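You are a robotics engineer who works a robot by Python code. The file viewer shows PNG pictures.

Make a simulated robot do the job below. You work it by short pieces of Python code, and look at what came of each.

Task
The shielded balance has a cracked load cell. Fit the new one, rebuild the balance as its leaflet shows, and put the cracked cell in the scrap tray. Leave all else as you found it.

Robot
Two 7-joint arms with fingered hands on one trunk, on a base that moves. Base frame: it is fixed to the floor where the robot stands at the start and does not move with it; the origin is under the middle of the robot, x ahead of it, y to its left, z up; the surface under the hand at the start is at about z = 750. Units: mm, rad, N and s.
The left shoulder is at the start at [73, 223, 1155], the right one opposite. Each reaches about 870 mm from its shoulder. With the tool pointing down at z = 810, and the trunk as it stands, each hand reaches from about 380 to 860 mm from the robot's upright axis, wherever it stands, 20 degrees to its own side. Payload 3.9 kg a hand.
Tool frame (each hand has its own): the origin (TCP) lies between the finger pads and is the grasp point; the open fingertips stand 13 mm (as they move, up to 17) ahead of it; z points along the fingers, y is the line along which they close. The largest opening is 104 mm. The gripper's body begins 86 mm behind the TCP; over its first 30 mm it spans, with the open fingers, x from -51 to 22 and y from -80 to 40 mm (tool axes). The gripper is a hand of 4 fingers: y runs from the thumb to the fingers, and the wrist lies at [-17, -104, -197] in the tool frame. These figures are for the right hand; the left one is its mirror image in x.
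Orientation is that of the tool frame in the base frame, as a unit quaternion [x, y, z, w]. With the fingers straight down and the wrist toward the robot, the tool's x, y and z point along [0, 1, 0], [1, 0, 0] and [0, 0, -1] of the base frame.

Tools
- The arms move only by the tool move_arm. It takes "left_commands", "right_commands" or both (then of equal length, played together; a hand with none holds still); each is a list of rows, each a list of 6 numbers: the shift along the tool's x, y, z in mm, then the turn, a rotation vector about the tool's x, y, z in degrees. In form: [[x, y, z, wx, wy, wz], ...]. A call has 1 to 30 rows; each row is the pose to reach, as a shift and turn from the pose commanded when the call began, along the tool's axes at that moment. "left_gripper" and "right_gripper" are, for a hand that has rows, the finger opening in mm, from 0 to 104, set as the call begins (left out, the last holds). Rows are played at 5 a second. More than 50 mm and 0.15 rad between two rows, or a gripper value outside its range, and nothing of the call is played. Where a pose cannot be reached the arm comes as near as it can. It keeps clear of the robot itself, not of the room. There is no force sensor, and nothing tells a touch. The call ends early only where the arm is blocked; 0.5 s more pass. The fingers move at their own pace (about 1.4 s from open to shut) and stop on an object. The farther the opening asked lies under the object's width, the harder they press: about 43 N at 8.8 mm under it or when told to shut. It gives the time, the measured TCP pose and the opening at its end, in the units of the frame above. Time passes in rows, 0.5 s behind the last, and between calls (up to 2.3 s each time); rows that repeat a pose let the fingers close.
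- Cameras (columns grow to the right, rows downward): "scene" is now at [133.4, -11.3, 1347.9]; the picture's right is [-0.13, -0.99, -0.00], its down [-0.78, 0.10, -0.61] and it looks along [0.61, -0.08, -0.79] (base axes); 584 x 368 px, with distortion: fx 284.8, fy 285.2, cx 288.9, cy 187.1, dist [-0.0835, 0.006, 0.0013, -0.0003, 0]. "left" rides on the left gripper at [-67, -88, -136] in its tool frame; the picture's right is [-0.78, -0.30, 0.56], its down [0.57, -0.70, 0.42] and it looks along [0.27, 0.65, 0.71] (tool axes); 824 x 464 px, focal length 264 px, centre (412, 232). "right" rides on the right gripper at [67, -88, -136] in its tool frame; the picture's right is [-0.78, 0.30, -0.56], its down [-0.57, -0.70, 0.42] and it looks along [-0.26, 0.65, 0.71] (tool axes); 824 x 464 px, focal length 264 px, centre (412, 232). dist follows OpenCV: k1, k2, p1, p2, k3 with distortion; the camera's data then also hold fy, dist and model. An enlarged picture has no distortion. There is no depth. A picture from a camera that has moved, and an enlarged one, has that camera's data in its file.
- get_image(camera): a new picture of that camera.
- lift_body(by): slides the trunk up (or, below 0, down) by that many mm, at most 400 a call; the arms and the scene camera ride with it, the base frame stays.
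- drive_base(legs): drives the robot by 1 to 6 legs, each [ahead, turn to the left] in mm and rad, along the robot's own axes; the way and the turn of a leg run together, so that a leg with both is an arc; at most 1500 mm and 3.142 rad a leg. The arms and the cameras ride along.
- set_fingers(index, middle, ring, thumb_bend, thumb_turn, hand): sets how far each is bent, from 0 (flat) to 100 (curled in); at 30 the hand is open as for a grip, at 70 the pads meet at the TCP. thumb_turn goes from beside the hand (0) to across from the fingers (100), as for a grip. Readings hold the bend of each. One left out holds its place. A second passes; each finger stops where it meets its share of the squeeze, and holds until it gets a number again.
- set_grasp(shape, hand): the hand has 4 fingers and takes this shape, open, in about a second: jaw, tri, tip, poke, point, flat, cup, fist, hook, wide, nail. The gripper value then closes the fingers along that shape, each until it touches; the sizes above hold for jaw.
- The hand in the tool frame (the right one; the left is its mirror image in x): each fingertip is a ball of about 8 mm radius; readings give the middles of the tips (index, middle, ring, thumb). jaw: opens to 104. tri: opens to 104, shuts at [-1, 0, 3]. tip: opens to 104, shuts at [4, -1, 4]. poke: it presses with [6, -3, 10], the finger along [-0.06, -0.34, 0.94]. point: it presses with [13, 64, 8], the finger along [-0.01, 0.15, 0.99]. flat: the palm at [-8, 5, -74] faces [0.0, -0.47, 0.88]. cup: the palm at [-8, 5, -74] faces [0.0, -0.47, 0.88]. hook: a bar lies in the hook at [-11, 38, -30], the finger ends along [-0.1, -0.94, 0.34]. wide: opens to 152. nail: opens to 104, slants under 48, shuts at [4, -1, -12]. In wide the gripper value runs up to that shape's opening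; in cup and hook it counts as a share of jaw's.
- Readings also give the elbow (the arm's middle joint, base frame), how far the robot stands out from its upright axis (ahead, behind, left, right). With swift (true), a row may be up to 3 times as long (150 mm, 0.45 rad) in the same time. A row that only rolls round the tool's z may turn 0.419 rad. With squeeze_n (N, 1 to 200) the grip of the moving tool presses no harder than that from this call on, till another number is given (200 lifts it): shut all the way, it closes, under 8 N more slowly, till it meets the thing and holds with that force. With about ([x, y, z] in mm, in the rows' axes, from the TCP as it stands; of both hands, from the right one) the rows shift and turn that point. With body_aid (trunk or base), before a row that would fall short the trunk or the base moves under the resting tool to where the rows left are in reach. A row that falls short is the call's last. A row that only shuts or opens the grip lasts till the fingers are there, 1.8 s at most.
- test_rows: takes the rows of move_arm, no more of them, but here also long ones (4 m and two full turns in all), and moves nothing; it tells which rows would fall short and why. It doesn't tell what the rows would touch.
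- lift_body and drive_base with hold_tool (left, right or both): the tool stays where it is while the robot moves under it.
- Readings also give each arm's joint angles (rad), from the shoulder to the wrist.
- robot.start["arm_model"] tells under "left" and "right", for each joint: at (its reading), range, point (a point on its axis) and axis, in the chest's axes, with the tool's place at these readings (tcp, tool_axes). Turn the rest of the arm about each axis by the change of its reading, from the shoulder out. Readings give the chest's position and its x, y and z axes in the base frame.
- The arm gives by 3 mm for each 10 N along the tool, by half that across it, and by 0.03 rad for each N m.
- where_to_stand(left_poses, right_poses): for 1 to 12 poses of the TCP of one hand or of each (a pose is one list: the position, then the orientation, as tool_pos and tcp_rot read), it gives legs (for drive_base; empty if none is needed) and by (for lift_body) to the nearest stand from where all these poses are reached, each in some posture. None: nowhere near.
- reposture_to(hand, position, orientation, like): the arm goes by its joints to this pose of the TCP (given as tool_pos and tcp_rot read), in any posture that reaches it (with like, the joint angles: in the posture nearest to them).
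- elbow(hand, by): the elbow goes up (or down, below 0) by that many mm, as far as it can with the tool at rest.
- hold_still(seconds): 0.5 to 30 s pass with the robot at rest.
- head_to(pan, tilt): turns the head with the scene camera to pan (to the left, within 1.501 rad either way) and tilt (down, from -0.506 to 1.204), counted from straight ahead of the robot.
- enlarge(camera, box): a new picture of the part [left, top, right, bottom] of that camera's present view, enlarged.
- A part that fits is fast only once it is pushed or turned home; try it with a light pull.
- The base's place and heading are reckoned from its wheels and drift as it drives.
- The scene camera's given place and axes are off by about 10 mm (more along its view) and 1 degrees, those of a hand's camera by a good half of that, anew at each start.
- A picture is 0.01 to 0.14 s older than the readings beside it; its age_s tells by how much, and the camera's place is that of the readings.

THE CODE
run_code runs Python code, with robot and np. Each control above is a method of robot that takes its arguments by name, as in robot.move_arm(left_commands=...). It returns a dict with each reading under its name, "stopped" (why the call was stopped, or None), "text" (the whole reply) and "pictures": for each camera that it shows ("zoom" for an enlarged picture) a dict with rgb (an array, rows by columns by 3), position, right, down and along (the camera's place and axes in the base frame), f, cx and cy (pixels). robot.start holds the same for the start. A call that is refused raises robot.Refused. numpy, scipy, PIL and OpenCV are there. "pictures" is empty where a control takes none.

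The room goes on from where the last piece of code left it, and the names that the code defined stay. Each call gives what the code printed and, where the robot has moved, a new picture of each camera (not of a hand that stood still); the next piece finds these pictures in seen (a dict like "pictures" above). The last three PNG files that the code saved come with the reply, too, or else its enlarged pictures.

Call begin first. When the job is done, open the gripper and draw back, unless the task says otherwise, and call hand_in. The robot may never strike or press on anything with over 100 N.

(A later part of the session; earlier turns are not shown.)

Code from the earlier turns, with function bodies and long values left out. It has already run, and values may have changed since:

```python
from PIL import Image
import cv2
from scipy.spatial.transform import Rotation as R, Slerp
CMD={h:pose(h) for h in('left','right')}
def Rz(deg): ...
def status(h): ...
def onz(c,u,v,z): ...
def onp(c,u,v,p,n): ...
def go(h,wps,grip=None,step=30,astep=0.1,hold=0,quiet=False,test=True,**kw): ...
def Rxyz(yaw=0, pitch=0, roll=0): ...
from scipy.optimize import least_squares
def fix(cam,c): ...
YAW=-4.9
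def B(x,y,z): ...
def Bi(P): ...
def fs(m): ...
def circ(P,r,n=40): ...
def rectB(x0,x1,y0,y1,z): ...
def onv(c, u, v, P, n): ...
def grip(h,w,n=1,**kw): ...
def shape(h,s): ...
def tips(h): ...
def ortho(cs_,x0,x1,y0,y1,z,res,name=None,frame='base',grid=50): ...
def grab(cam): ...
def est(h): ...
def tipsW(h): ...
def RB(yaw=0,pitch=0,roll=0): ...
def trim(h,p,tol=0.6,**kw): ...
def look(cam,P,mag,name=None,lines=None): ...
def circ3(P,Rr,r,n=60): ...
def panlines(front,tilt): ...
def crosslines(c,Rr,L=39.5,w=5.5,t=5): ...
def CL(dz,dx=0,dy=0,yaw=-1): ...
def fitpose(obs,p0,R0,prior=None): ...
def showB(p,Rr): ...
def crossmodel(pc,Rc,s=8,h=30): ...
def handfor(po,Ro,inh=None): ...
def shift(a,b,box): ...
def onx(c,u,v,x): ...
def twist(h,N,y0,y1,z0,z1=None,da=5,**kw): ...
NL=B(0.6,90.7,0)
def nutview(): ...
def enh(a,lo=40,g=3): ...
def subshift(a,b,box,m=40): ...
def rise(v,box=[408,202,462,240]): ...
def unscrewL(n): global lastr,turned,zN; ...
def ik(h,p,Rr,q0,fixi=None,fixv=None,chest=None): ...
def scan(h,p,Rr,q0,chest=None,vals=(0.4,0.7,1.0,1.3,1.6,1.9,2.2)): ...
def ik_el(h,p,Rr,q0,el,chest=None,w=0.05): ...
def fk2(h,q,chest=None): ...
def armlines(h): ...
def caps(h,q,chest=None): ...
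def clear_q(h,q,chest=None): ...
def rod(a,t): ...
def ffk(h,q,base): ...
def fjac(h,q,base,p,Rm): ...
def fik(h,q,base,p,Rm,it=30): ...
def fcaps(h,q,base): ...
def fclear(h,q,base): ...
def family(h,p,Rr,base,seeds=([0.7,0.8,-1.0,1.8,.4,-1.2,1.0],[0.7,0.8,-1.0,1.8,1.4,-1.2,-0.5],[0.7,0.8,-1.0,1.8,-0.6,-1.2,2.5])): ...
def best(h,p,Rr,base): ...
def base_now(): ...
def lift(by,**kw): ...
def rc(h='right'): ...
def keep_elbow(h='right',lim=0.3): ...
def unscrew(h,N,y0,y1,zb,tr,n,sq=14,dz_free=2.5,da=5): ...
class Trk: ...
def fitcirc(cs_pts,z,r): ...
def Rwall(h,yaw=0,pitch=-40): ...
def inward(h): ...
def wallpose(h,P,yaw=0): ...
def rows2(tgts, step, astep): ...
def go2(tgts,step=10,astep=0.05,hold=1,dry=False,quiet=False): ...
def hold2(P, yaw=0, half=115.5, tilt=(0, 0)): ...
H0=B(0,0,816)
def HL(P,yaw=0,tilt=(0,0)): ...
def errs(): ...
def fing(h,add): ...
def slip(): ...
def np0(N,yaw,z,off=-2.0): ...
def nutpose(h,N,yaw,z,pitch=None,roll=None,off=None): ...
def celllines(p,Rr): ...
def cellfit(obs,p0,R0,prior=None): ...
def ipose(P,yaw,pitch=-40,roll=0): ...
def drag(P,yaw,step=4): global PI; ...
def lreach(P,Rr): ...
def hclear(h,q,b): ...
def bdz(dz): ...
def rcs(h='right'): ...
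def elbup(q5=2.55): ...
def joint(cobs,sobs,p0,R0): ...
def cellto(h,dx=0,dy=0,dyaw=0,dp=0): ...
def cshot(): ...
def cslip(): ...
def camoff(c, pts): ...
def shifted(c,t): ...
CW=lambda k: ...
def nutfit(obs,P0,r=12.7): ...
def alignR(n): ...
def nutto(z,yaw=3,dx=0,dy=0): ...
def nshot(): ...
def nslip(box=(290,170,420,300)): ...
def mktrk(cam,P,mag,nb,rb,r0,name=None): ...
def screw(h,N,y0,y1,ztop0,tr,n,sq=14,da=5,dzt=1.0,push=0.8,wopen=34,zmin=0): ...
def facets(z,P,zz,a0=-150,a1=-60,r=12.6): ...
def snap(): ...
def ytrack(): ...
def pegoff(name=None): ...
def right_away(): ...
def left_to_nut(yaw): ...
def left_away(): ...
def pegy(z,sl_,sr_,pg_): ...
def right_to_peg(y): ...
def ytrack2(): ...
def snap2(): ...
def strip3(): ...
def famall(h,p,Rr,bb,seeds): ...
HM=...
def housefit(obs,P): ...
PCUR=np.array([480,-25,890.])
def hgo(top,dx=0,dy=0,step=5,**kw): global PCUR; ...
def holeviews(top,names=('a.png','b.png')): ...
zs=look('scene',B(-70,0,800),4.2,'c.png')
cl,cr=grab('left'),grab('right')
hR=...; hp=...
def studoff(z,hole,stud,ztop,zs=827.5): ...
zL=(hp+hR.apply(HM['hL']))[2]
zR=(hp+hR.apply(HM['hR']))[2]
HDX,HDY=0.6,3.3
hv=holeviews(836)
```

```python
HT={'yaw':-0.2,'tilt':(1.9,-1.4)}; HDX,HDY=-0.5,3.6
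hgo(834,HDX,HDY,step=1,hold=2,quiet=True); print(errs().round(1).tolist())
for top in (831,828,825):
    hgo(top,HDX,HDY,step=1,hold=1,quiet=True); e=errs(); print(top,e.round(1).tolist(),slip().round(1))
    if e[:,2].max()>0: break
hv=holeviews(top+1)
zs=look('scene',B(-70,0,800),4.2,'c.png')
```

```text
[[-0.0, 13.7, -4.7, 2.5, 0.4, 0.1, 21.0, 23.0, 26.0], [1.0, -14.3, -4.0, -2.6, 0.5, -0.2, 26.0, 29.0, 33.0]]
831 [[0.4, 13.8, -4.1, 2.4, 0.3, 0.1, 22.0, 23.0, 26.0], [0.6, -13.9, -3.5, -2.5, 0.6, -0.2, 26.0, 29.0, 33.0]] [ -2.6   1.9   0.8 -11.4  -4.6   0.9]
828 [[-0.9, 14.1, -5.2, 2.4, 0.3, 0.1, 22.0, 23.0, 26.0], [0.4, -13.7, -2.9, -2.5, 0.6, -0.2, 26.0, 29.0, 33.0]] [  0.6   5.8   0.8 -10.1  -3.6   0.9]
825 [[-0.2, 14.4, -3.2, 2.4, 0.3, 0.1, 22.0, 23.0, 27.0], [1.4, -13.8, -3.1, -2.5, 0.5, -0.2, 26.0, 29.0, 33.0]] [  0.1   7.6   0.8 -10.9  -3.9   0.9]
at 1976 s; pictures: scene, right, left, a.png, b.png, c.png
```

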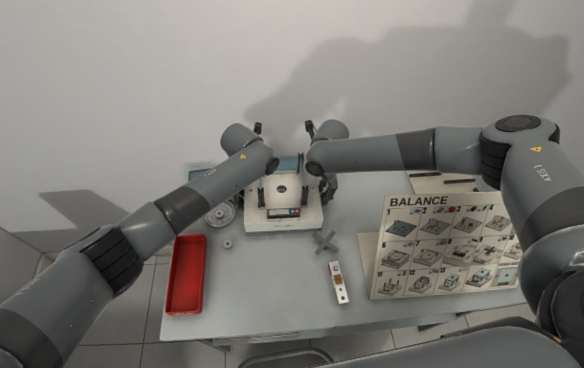

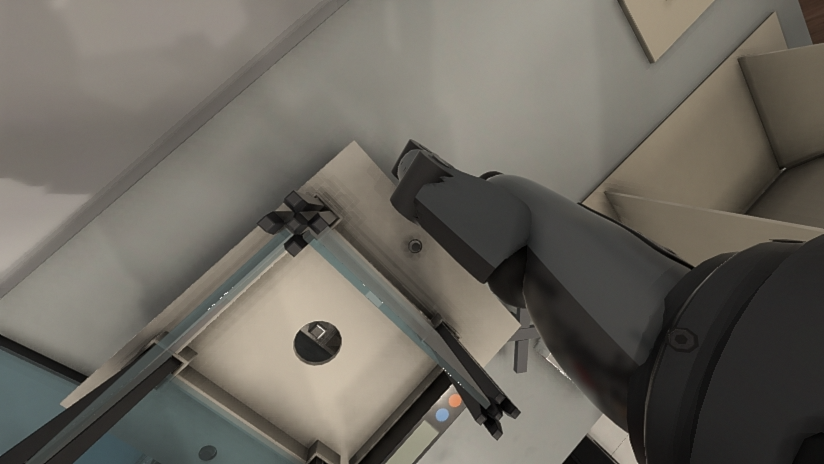

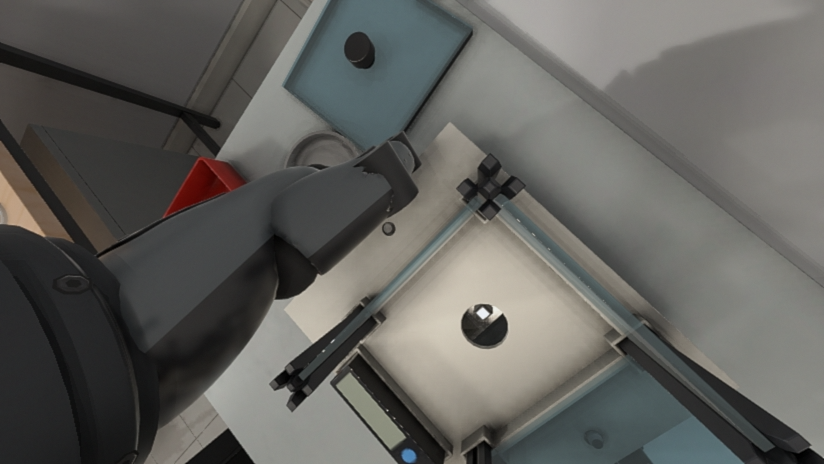

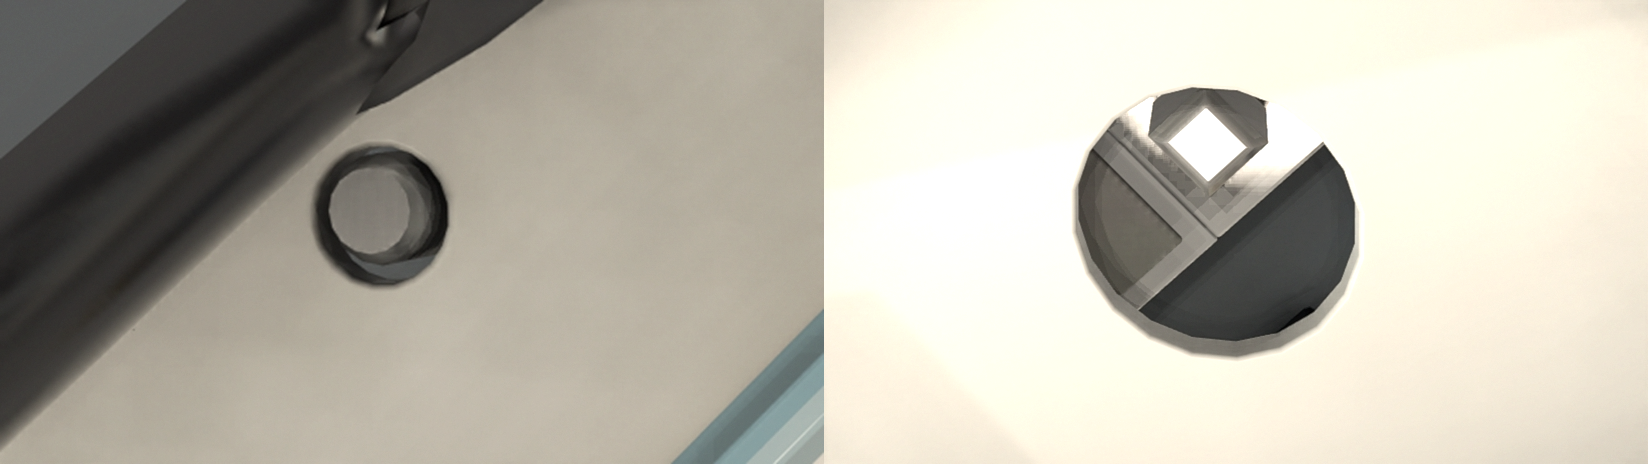

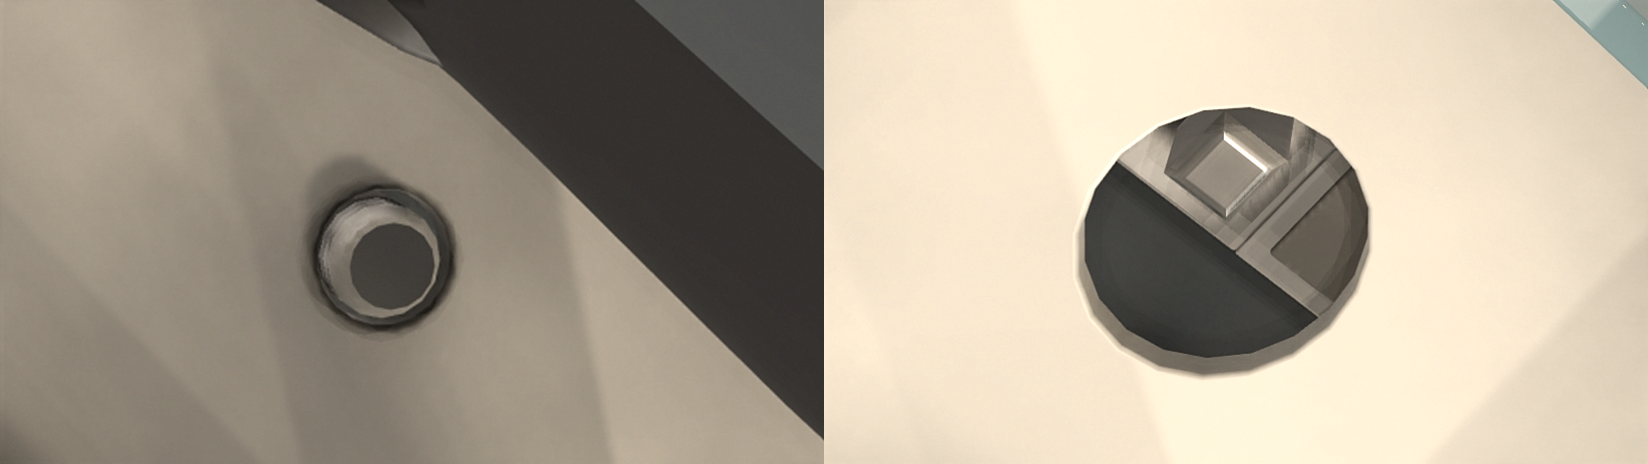

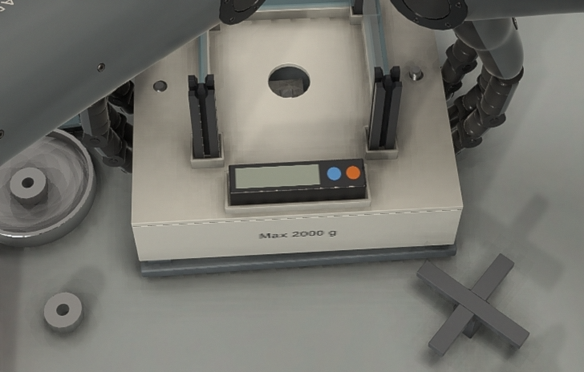

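```python
HT={'yaw':-0.2,'tilt':(1.5,-1.4)}; HDX,HDY=-0.4,3.8
for top in (822,819,816,814,812,810):
    hgo(top,HDX,HDY,step=1,hold=1,quiet=True); e=errs(); print(top,e.round(1).tolist(),slip().round(1),rc())
    if e[:,2].min()>-1.5 or e[:,2].max()>2: break
hv=holeviews(816)
zs=look('scene',B(-70,0,800),4.2,'c.png')
```

```text
822 [[-1.6, 14.7, -5.3, 2.4, 0.3, 0.1, 21.0, 23.0, 27.0], [1.0, -14.9, -2.0, -2.4, 0.3, -0.4, 26.0, 29.0, 33.0]] [ 2.4  6.8  0.7 -8.3 -0.5  0.9] 63
819 [[-1.0, 14.1, -3.5, 2.3, 0.2, -0.0, 22.0, 23.0, 27.0], [1.0, -14.5, -1.9, -2.5, 0.1, -0.6, 26.0, 29.0, 33.0]] [ 0.4 10.   0.7 -8.   0.3  0.9] 62
816 [[-1.1, 14.3, -3.8, 2.3, 0.2, 0.0, 22.0, 23.0, 27.0], [1.6, -15.8, 0.3, -2.8, 0.0, -0.6, 27.0, 30.0, 33.0]] [-0.9 13.   0.7 -7.6  4.8  0.9] 61
814 [[-0.5, 14.0, -4.1, 2.3, 0.3, 0.1, 22.0, 23.0, 27.0], [1.8, -14.1, -0.9, -2.8, 0.1, -0.6, 26.0, 29.0, 33.0]] [-0.3 12.4  0.6 -7.2  6.3  0.9] 60
812 [[-1.9, 13.8, -3.1, 2.4, 0.2, 0.0, 22.0, 23.0, 27.0], [2.0, -15.1, 0.2, -3.0, -0.1, -0.6, 27.0, 30.0, 33.0]] [ 0.1 11.4  0.6 -8.1  7.1  0.9] 58
810 [[-0.6, 13.6, -1.8, 2.8, 0.0, 0.0, 22.0, 23.0, 27.0], [1.7, -14.9, 1.1, -3.1, -0.1, -0.6, 27.0, 30.0, 33.0]] [ 0.  14.5  0.6 -8.   9.7  0.9] 57
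at 1981 s; pictures: scene, right, left, a.png, b.png, c.png
```

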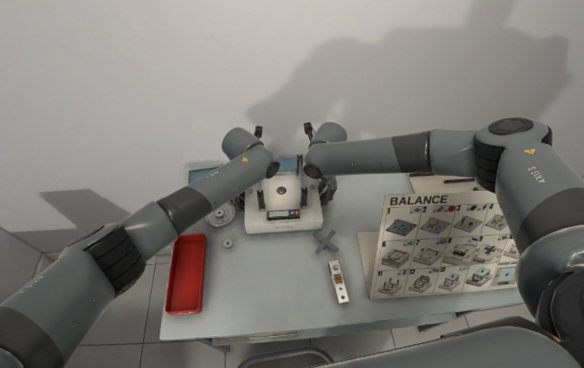

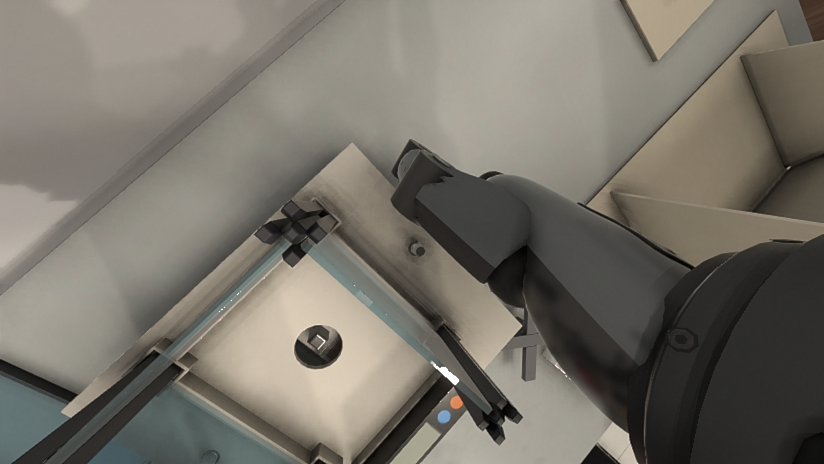

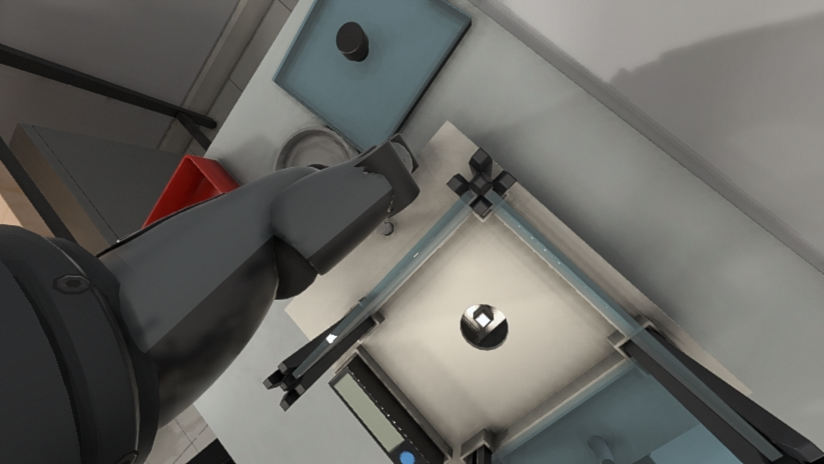

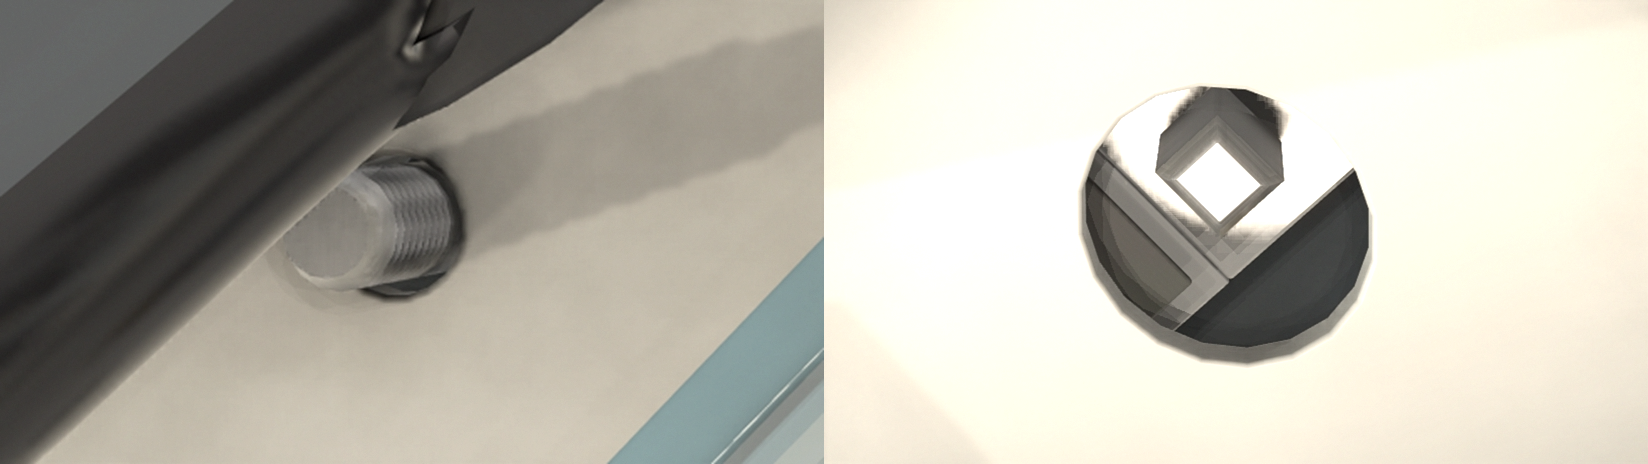

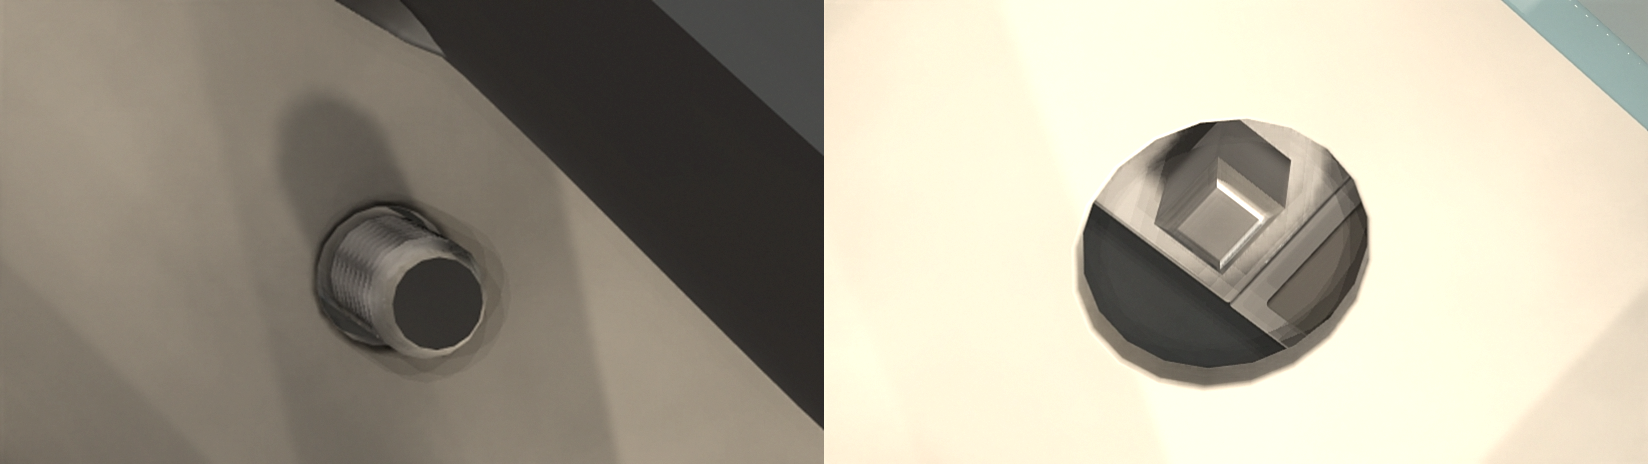

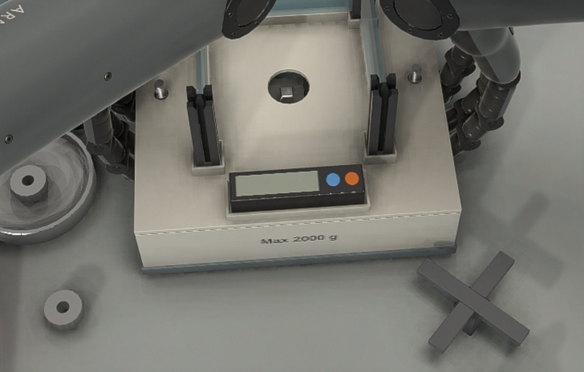

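```python
HT={'yaw':-0.2,'tilt':(1.0,-1.0)}
PC=PCUR+[0,0,1.5]
for half in (113,119,125,132):
    go2(hold2(PC,half=half,**HT),step=2,quiet=True); print(half,errs().round(1).tolist(),rc())
for h in ('left','right'): fing(h,0)
go2(hold2(PC+[0,0,60],half=132),step=8,quiet=True); print(rc())
go2(hold2(PC+[0,0,150],half=140),step=15)
zs=look('scene',B(-50,0,800),3.6,'c.png'); zl=look('left',B(0,0,816),2,'a.png',HL(H0)); zr=look('right',B(0,0,816),2,'b.png',HL(H0))
```

```text
113 [[-0.8, 10.8, -3.1, 1.9, -0.2, -0.0, 23.0, 24.0, 28.0], [1.3, -11.5, -0.3, -2.1, -0.1, -0.5, 28.0, 31.0, 34.0]] 56
119 [[0.4, 6.8, -1.9, 1.3, -0.2, -0.1, 24.0, 26.0, 30.0], [0.9, -8.1, 0.6, -1.3, -0.2, -0.2, 29.0, 32.0, 35.0]] 57
125 [[-0.7, 6.7, -3.6, 0.8, -0.3, -0.2, 28.0, 29.0, 34.0], [2.1, -3.8, 0.2, -0.8, 0.0, -0.2, 30.0, 33.0, 36.0]] 55
132 [[-1.3, 2.9, -3.5, 0.4, -0.2, -0.2, 28.0, 31.0, 35.0], [1.1, -2.1, 0.2, -0.5, 0.1, -0.1, 33.0, 36.0, 37.0]] 53
99
left pos [587.1   4.4 972.8] err [-0.76 -1.02 -0.62] aerr [ 0.2 -0.2 -0.6] w 49.1 q [0.846, 0.408, -0.826, 1.489, 0.935, -1.707, 2.264] t 1993.7
right pos [ 574.7 -151.2  973.2] err [ 0.24  1.68 -0.47] aerr [-0.3  0.1  0.2] w 48.8 q [1.237, 1.063, -1.477, 1.77, 1.511, -1.197, 2.44] t 1993.7
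leaflet 119
at 1994 s; pictures: scene, right, left, c.png, a.png, b.png
```

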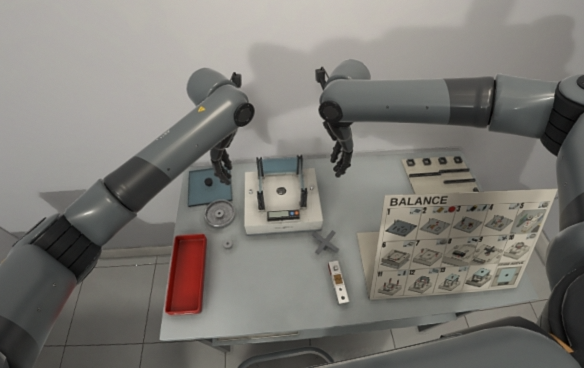

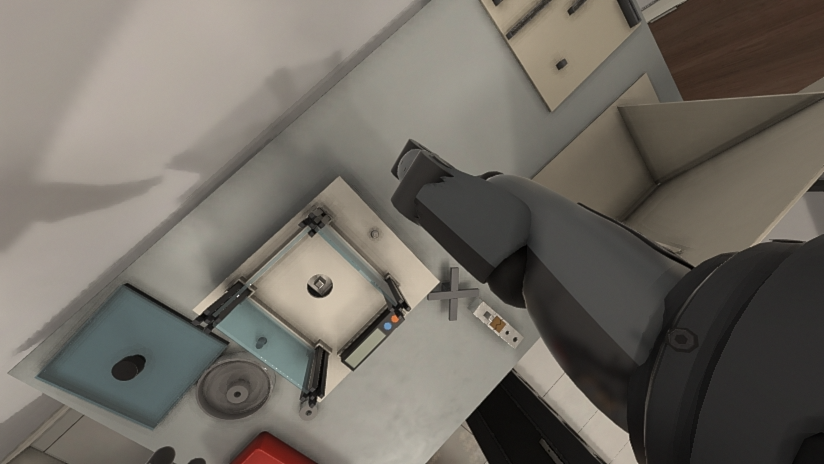

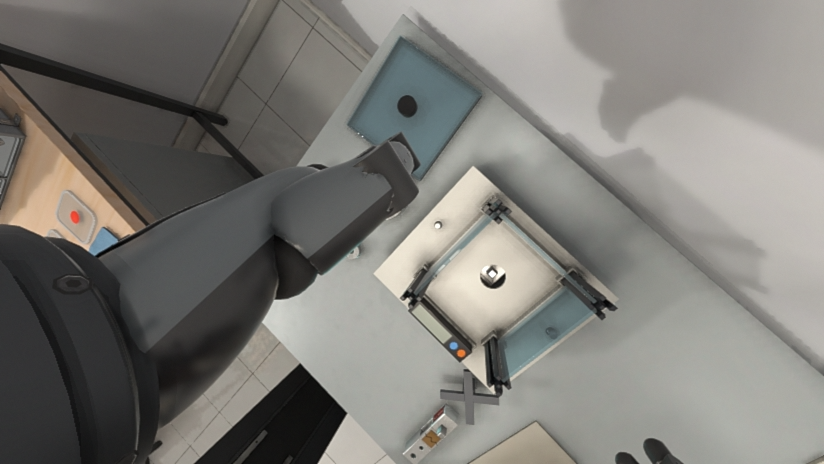

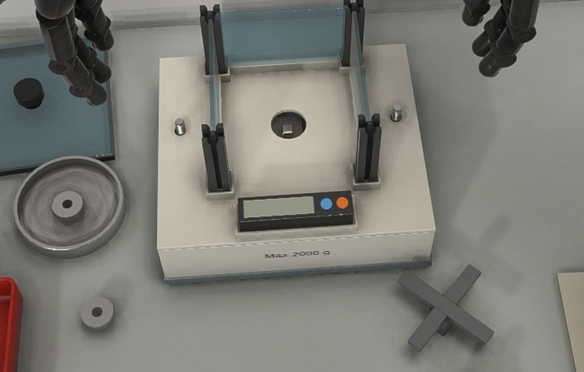

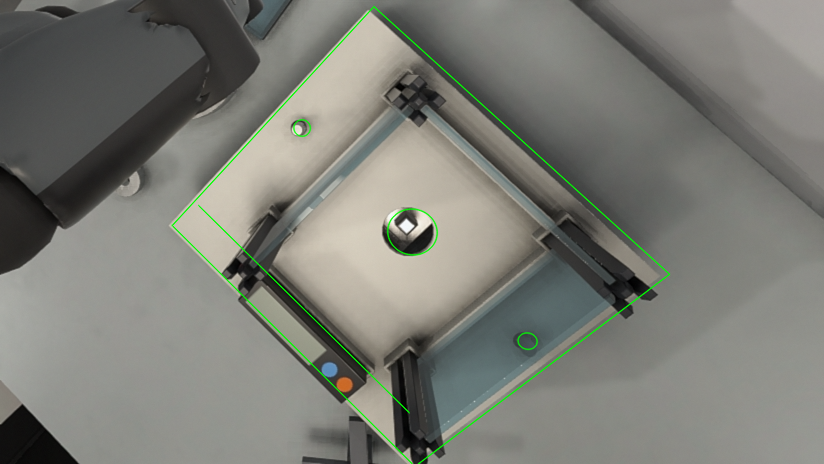

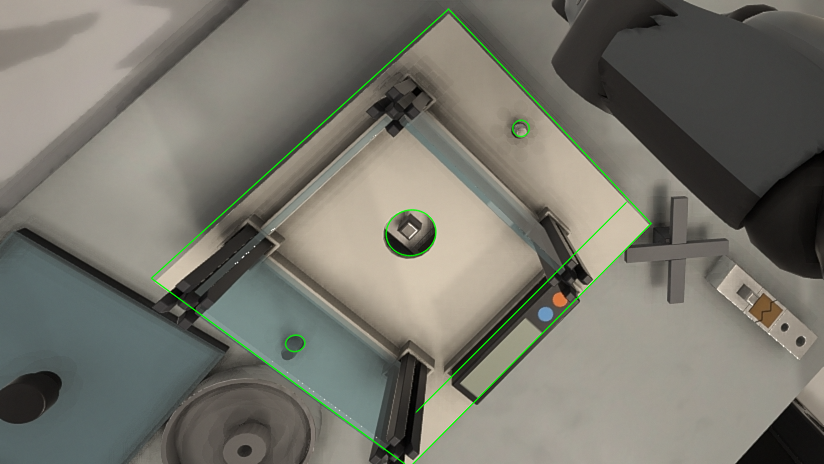

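```python
go('left',[(np.array([575,90,995.]),Rxyz(35,-30)),(np.array([560,130,985.]),Rxyz(-5,-5))],step=30,quiet=True)
go('right',[(np.array([590,-190,1000.]),Rxyz(-35,-35))],step=30,quiet=True); print(rc())
go('right',[(np.array([615,-230,1000.]),Rxyz(20,-20))],step=30,quiet=True); print(rc())
go('right',[(np.array([620,-260,965.]),Rxyz(55,5))],step=30); print(rc())
for h in ('left','right'): shape(h,'tri'); grip(h,32,squeeze_n=14)
N1=np.array([481,103.5,762.])
go('left',[(np.array([490,108,900.]),RB(0,1)),(np.array([482,102,810.]),RB(0,1))],step=25,hold=1)
zl=look('left',N1,4,'a.png',[circ(N1,12.7),circ(N1,4)]); zr=look('right',B(-20,-107,775),3,'b.png'); zl2=look('left',B(-60,107,775),2.5,'c.png')
```

```text
181
191
right pos [ 619.3 -257.8  965. ] err [-0.7  2.2  0. ] aerr [-0.  -0.2  0. ] w 48.8 q [0.915, 1.22, -1.173, 1.569, 1.925, -0.634, -0.717] t 2004.5
99
left pos [480.8 102.4 809. ] err [-1.2  0.4 -1. ] aerr [-0.1 -0.1 -0.3] w 30.7 q [0.394, 0.789, -1.267, 1.792, -0.082, -0.962, 1.436] t 2012.7
at 2013 s; pictures: scene, right, left, a.png, b.png, c.png
```

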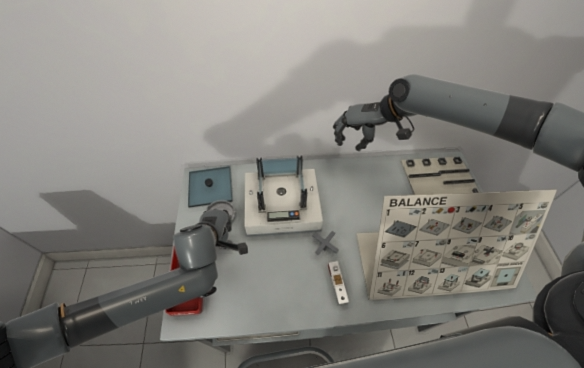

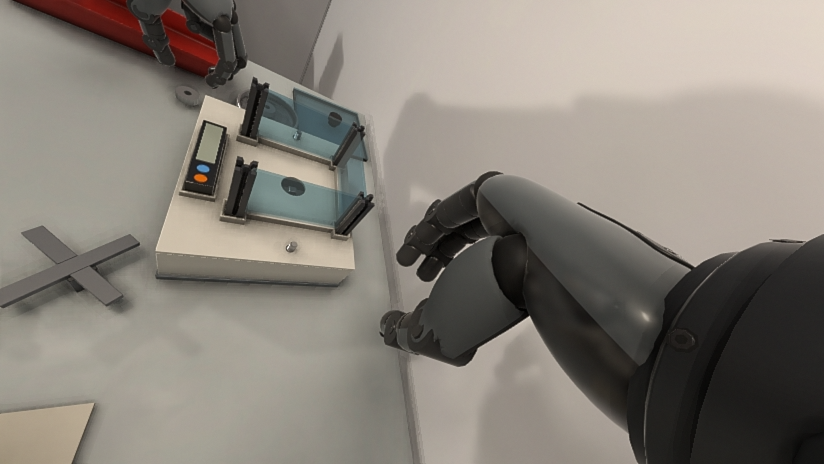

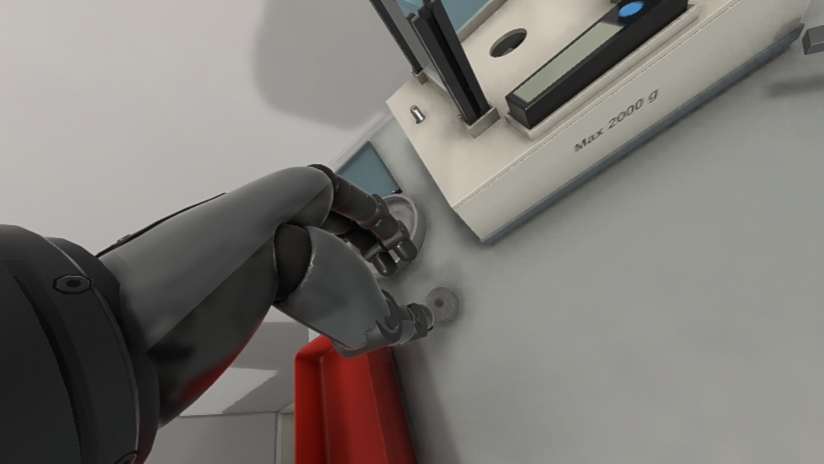

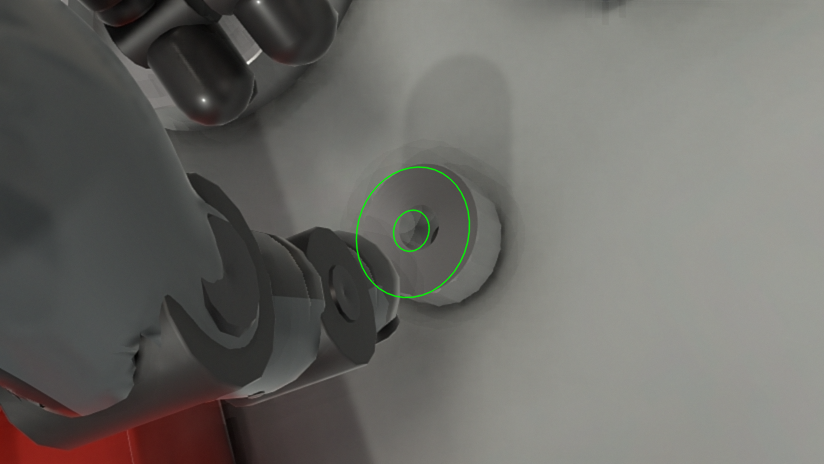

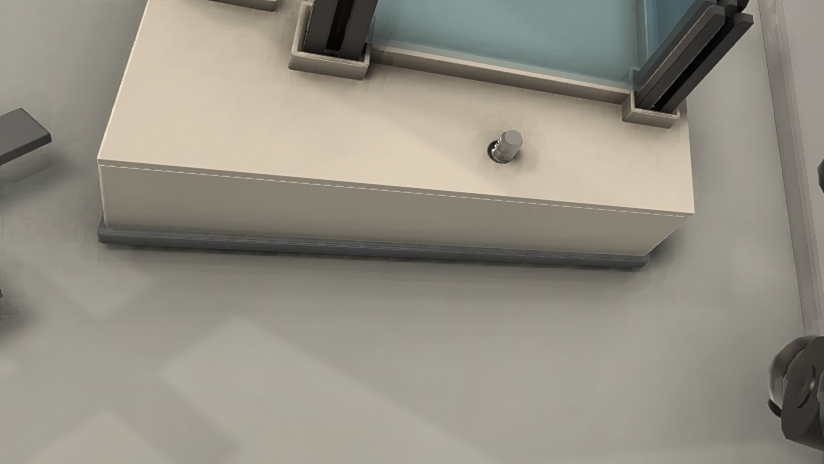

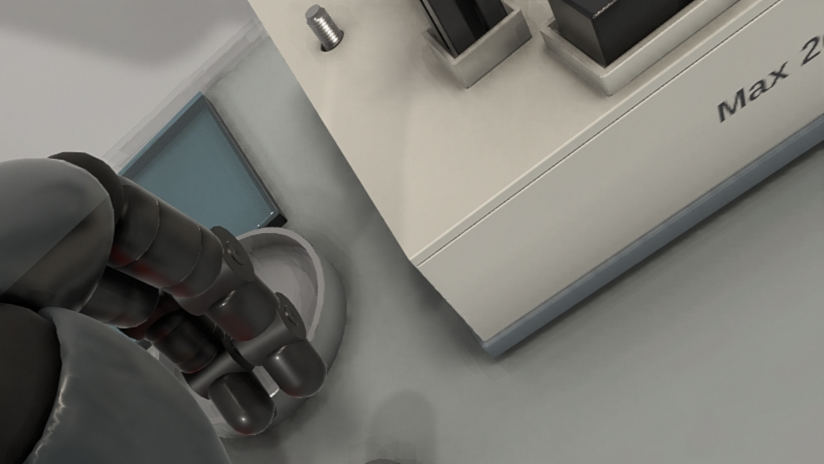

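```python
N1=onz(zl,420,227,762); print(N1)
T=N1+Rz(YAW).apply([2,0,0]); e=est('left')[0]-CMD['left'][0]
go('left',[(np.array([T[0]-e[0],T[1]-e[1],778.5]),RB(0,1))],step=8,hold=1,grip=33); trim('left',np.array([T[0],T[1],777.5]))
p0=CMD['left'][0].copy(); go('left',(p0+[0,0,-13.5],None),step=3,hold=1); print(est('left')[0]-T)
zl=look('left',N1,4,'a.png',[circ(N1,12.7),circ(N1,4)])
grip('left',0,squeeze_n=13); status('left')
go('left',(p0+[0,0,10],None),step=4,hold=1)
zl=look('left',N1+[0,0,23],5,'b.png')
```

```text
[480.47 101.54 762.  ]
left pos [482.5 103.1 776.6] err [-1.4   1.71 -1.9 ] aerr [-0.1 -0.1 -0.3] w 31.8 q [0.374, 0.731, -1.276, 1.674, -0.133, -0.895, 1.459] t 2014.0
trim left over [0.99 0.21 0.96]
left pos [483.6 100.8 764.6] err [-1.27  0.7  -1.86] aerr [-0.1 -0.1 -0.4] w 32.0 q [0.37, 0.7, -1.276, 1.618, -0.15, -0.869, 1.466] t 2015.9
[ 0.65 -0.32  2.73]
left pos [483.7 100.7 764.8] err [-1.17  0.6  -1.66] aerr [-0.1 -0.1 -0.3] w 21.7 q [0.37, 0.7, -1.276, 1.618, -0.15, -0.869, 1.468] t 2017.0
left pos [483.9 100.4 787.4] err [-0.97  0.3  -2.56] aerr [-0.1 -0.1 -0.3] w 18.7 q [0.387, 0.744, -1.274, 1.709, -0.112, -0.92, 1.45] t 2018.9
at 2019 s; pictures: scene, left, a.png, b.png
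```

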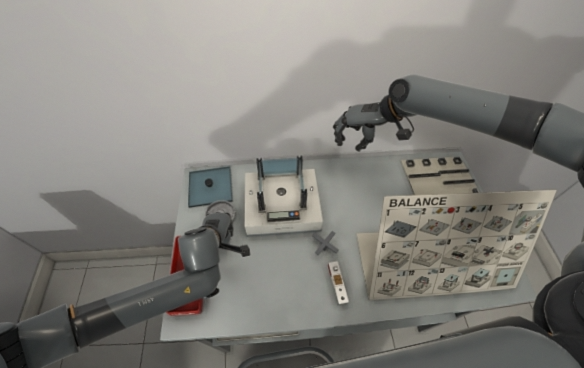

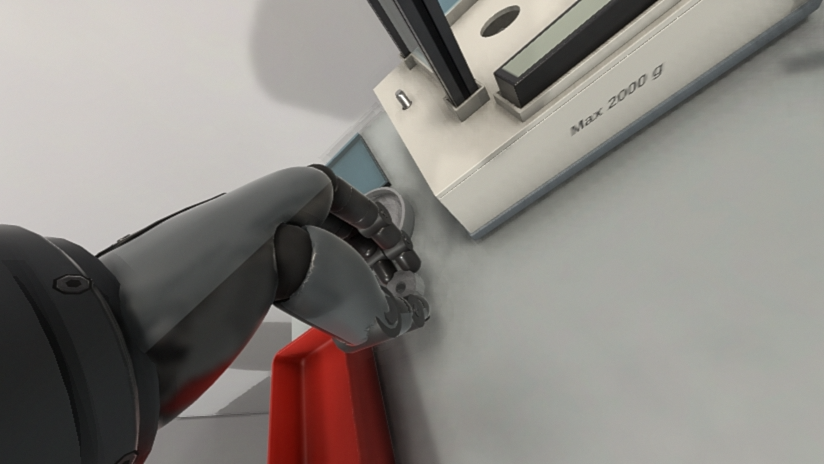

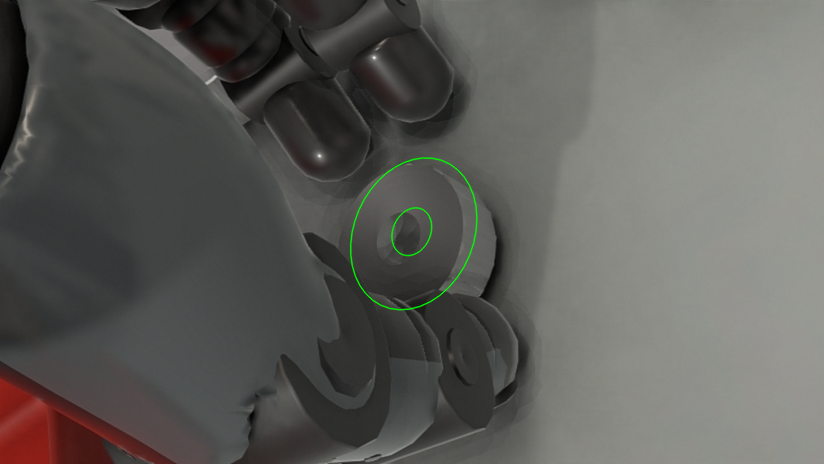

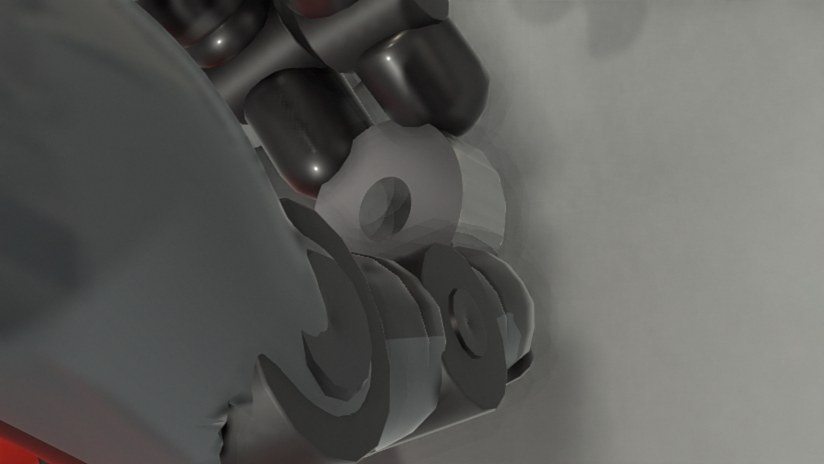

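```python
go('left',[(np.array([490,101,865.]),RB(5,1)),(B(2,125,865),RB(14,2,-1.5))],step=20,quiet=True)
go('left',[nutpose('left',NL,14,855)],step=6,hold=2)
Pn=np.array([NL[0],NL[1],840.])
zl=look('left',Pn,6,'a.png'); zr=look('right',Pn,6,'b.png'); zs=look('scene',Pn,6,'c.png')
```

```text
left pos [606.7  18.9 854.5] err [-0.4  -0.65 -0.5 ] aerr [ 0.1 -0.3 -0.2] w 18.6 q [0.677, 0.398, -1.189, 1.384, 0.093, -1.147, 1.482] t 2023.3
at 2023 s; pictures: scene, left, a.png, b.png, c.png
```

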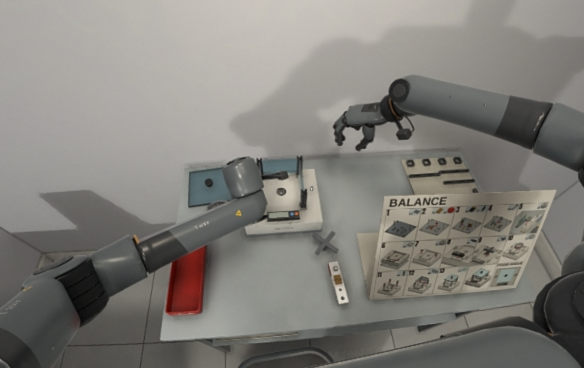

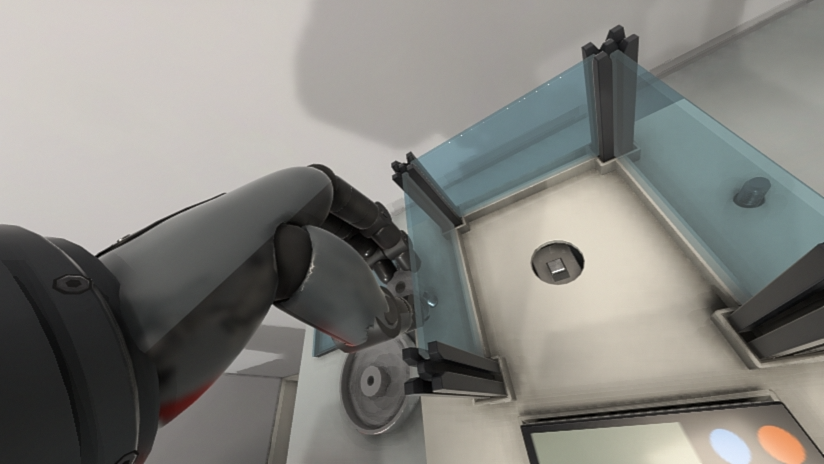

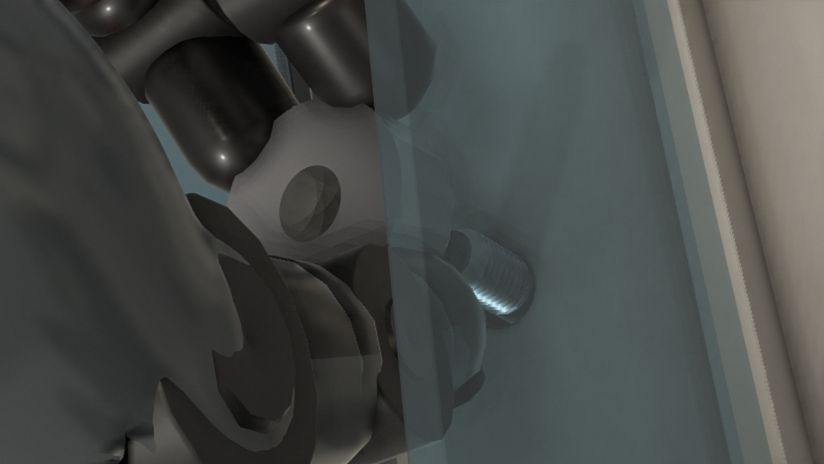

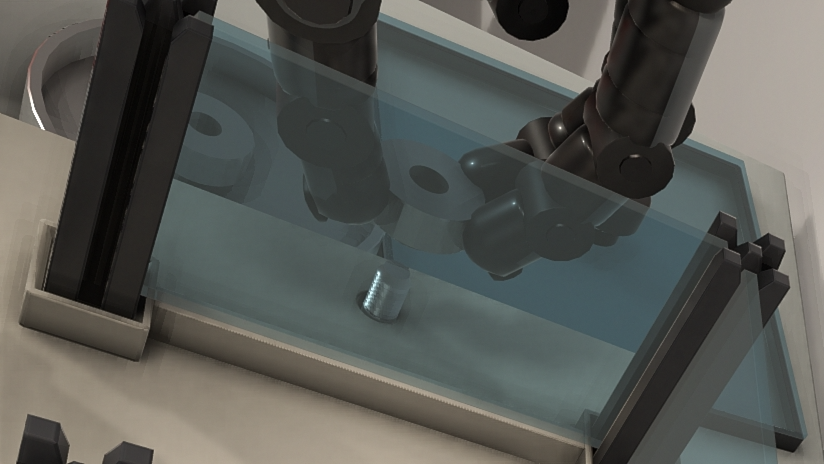

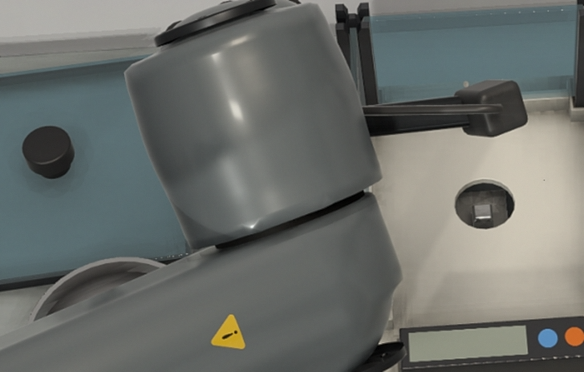

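```python
def crop_enh(z,box,name,k=3,lo=None):
    im=np.ascontiguousarray(z['rgb'])[box[1]:box[3],box[0]:box[2]]; g=cv2.cvtColor(im,cv2.COLOR_RGB2GRAY)
    g=cv2.resize(g,None,fx=k,fy=k,interpolation=cv2.INTER_CUBIC); a,b_=np.percentile(g,[2,99]); g=np.clip((g-a)/(b_-a)*255,0,255).astype(np.uint8)
    g=cv2.cvtColor(g,cv2.COLOR_GRAY2RGB)
    for x in range((box[0]//20+1)*20,box[2],20): cv2.putText(g,str(x),((x-box[0])*k-12,12),0,0.35,(255,255,0),1); cv2.line(g,((x-box[0])*k,14),((x-box[0])*k,20),(255,255,0),1)
    for y in range((box[1]//20+1)*20,box[3],20): cv2.putText(g,str(y),(2,(y-box[1])*k+4),0,0.35,(255,255,0),1); cv2.line(g,(26,(y-box[1])*k),(32,(y-box[1])*k),(255,255,0),1)
    Image.fromarray(g).save(name)
crop_enh(zl,[200,80,560,340],'a.png',3); crop_enh(zr,[330,120,530,340],'b.png',4)
```

```text
at 2023 s; pictures: a.png, b.png
```

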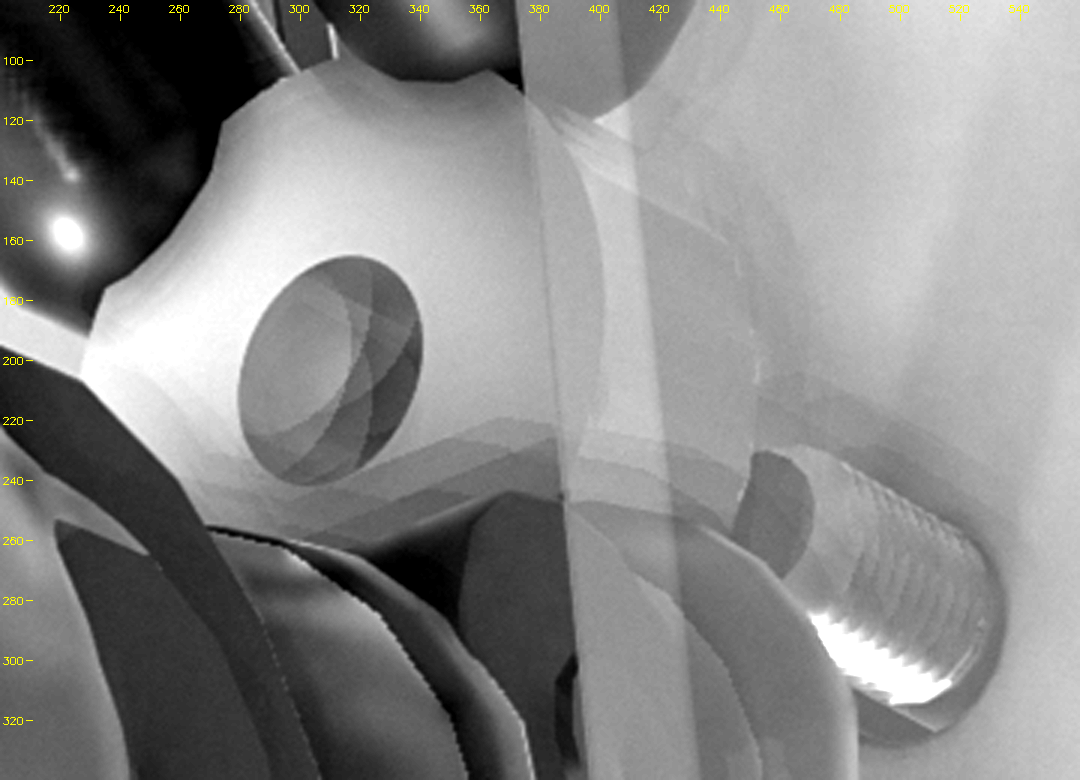

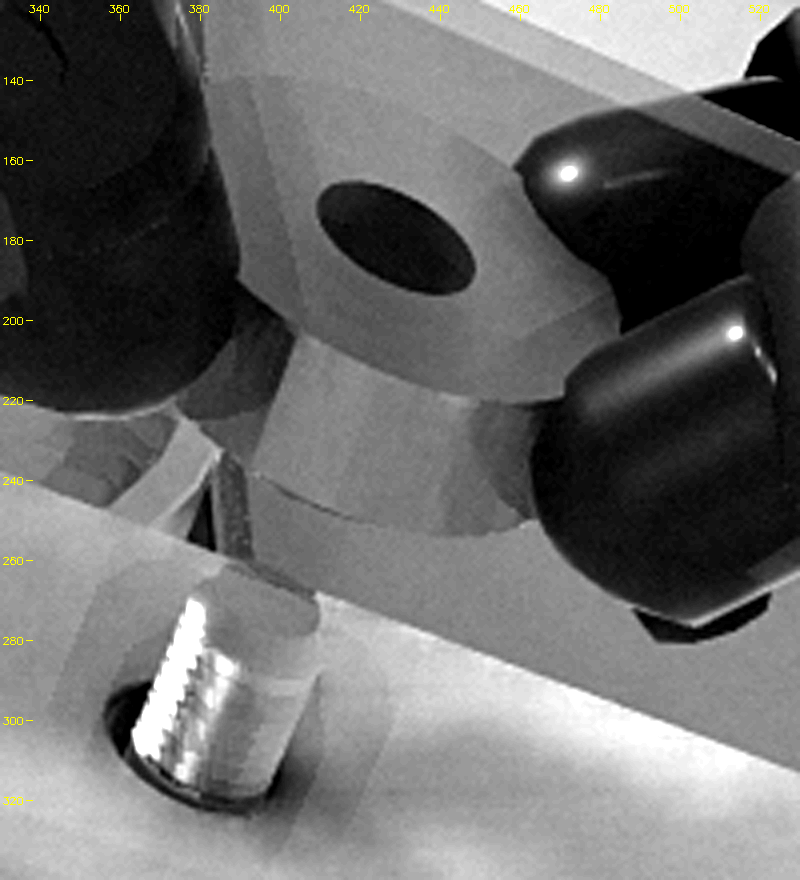

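```python
def nutfit2(obs,P0):
    # obs: (cam, kind, [(u,v)...]) kind: hole, top, bot
    def f(x):
        P=P0+x[:3]; n=Rz(YAW).apply([x[3],x[4],1]); n/=np.linalg.norm(n); o=[]
        for c,k,pts in obs:
            Q=P-n*12 if k=='bot' else P; r={'hole':x[5],'top':x[6],'bot':x[6]}[k]
            o+=[np.linalg.norm(onp(c,u,v,Q,n)-Q)-r for u,v in pts]
        return np.r_[o,(x[6]-12.6)*1.0]
    s=least_squares(f,np.r_[np.zeros(5),4.5,12.6],loss='soft_l1',f_scale=0.3); x=s.x
    print('res',f(x).round(1).tolist()); n=Rz(YAW).apply([x[3],x[4],1]); n/=np.linalg.norm(n)
    print('nut top B',Bi(P0+x[:3]).round(1),'lean',np.degrees(x[3:5]).round(1),'radii',x[5:].round(2)); return P0+x[:3],n
SL=B(0.6,90.0,827.5)
tl,_=camoff(zl,[(SL,455,251.7)]); tr_,_=camoff(zr,[(SL,396,272)]); print(tl,tr_)
l2,r2=shifted(zl,tl),shifted(zr,tr_)
Pt,n=nutfit2([(l2,'hole',[(279.3,210),(341,193.3),(316.7,165),(301.7,241.7)]),(l2,'top',[(401.7,180),(398.3,216.7),(390,133.3),(363.3,103.3),(315,99),(274,120.7),(235,176),(227.3,204)]),(l2,'bot',[(452.7,206.7),(448.3,243.3),(445,165)]),
 (r2,'hole',[(409,173.3),(449,186.3),(419.5,165.3),(439,194)]),(r2,'top',[(405,138.8),(430,145),(458.8,162),(485.3,201.3),(460,220.8),(432.5,215.8),(405,203.3),(390.5,190.5)]),(r2,'bot',[(445,254),(417.5,250),(392.5,237),(373.8,221)])],B(0,90,853))
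print('hand',Bi(est('left')[0]),Bi(CMD['left'][0]))
```

```text
[1.35 1.14 1.28] [0.14 0.2  0.3 ]
res [0.1, -0.3, -0.5, 0.8, 0.1, 0.3, 0.0, 0.3, 0.1, -0.1, -0.1, 0.0, -0.1, -0.1, 0.4, 0.3, 0.0, -0.2, 0.1, 0.1, -0.2, -0.4, 0.8, 0.5, -0.1, 0.2, -0.0, -0.8, -1.4, -1.6, -1.0, -1.0]
nut top B [  0.2  93.3 853.3] lean [-2.9 -2.6] radii [ 4.23 11.6 ]
hand [  1.07  90.81 854.66] [  2.06  91.06 855.  ]
at 2023 s; pictures: none, as the robot has not moved
```

```python
pc,Rc=CMD['left']; e=est('left')[0]-pc; Rn=R.from_rotvec(0.7*alignR(n).as_rotvec())*Rz(YAW+14)
INN=(Rc.inv().apply(Pt-pc),Rc.inv()*Rn); print(INN[0],e)
AXN=SL.copy()
go('left',[nutto(843,14)],step=3,hold=2); print(Bi(est('left')[0])-Bi(CMD['left'][0]))
zl=look('left',Pn-[0,0,6],6,'c.png'); zr=look('right',Pn-[0,0,6],6)
crop_enh(zl,[220,80,580,340],'a.png',3); crop_enh(zr,[320,130,520,350],'b.png',4)
```

```text
[ 2.68 -1.35  1.58] [-1.   -0.16 -0.34]
left pos [606.4  17.8 843.5] err [-0.91  1.54 -1.2 ] aerr [ 0.  -0.  -0.4] w 18.9 q [0.679, 0.379, -1.176, 1.34, 0.143, -1.108, 1.461] t 2024.9
[-0.91  0.21 -1.61]
at 2025 s; pictures: scene, left, c.png, a.png, b.png
```

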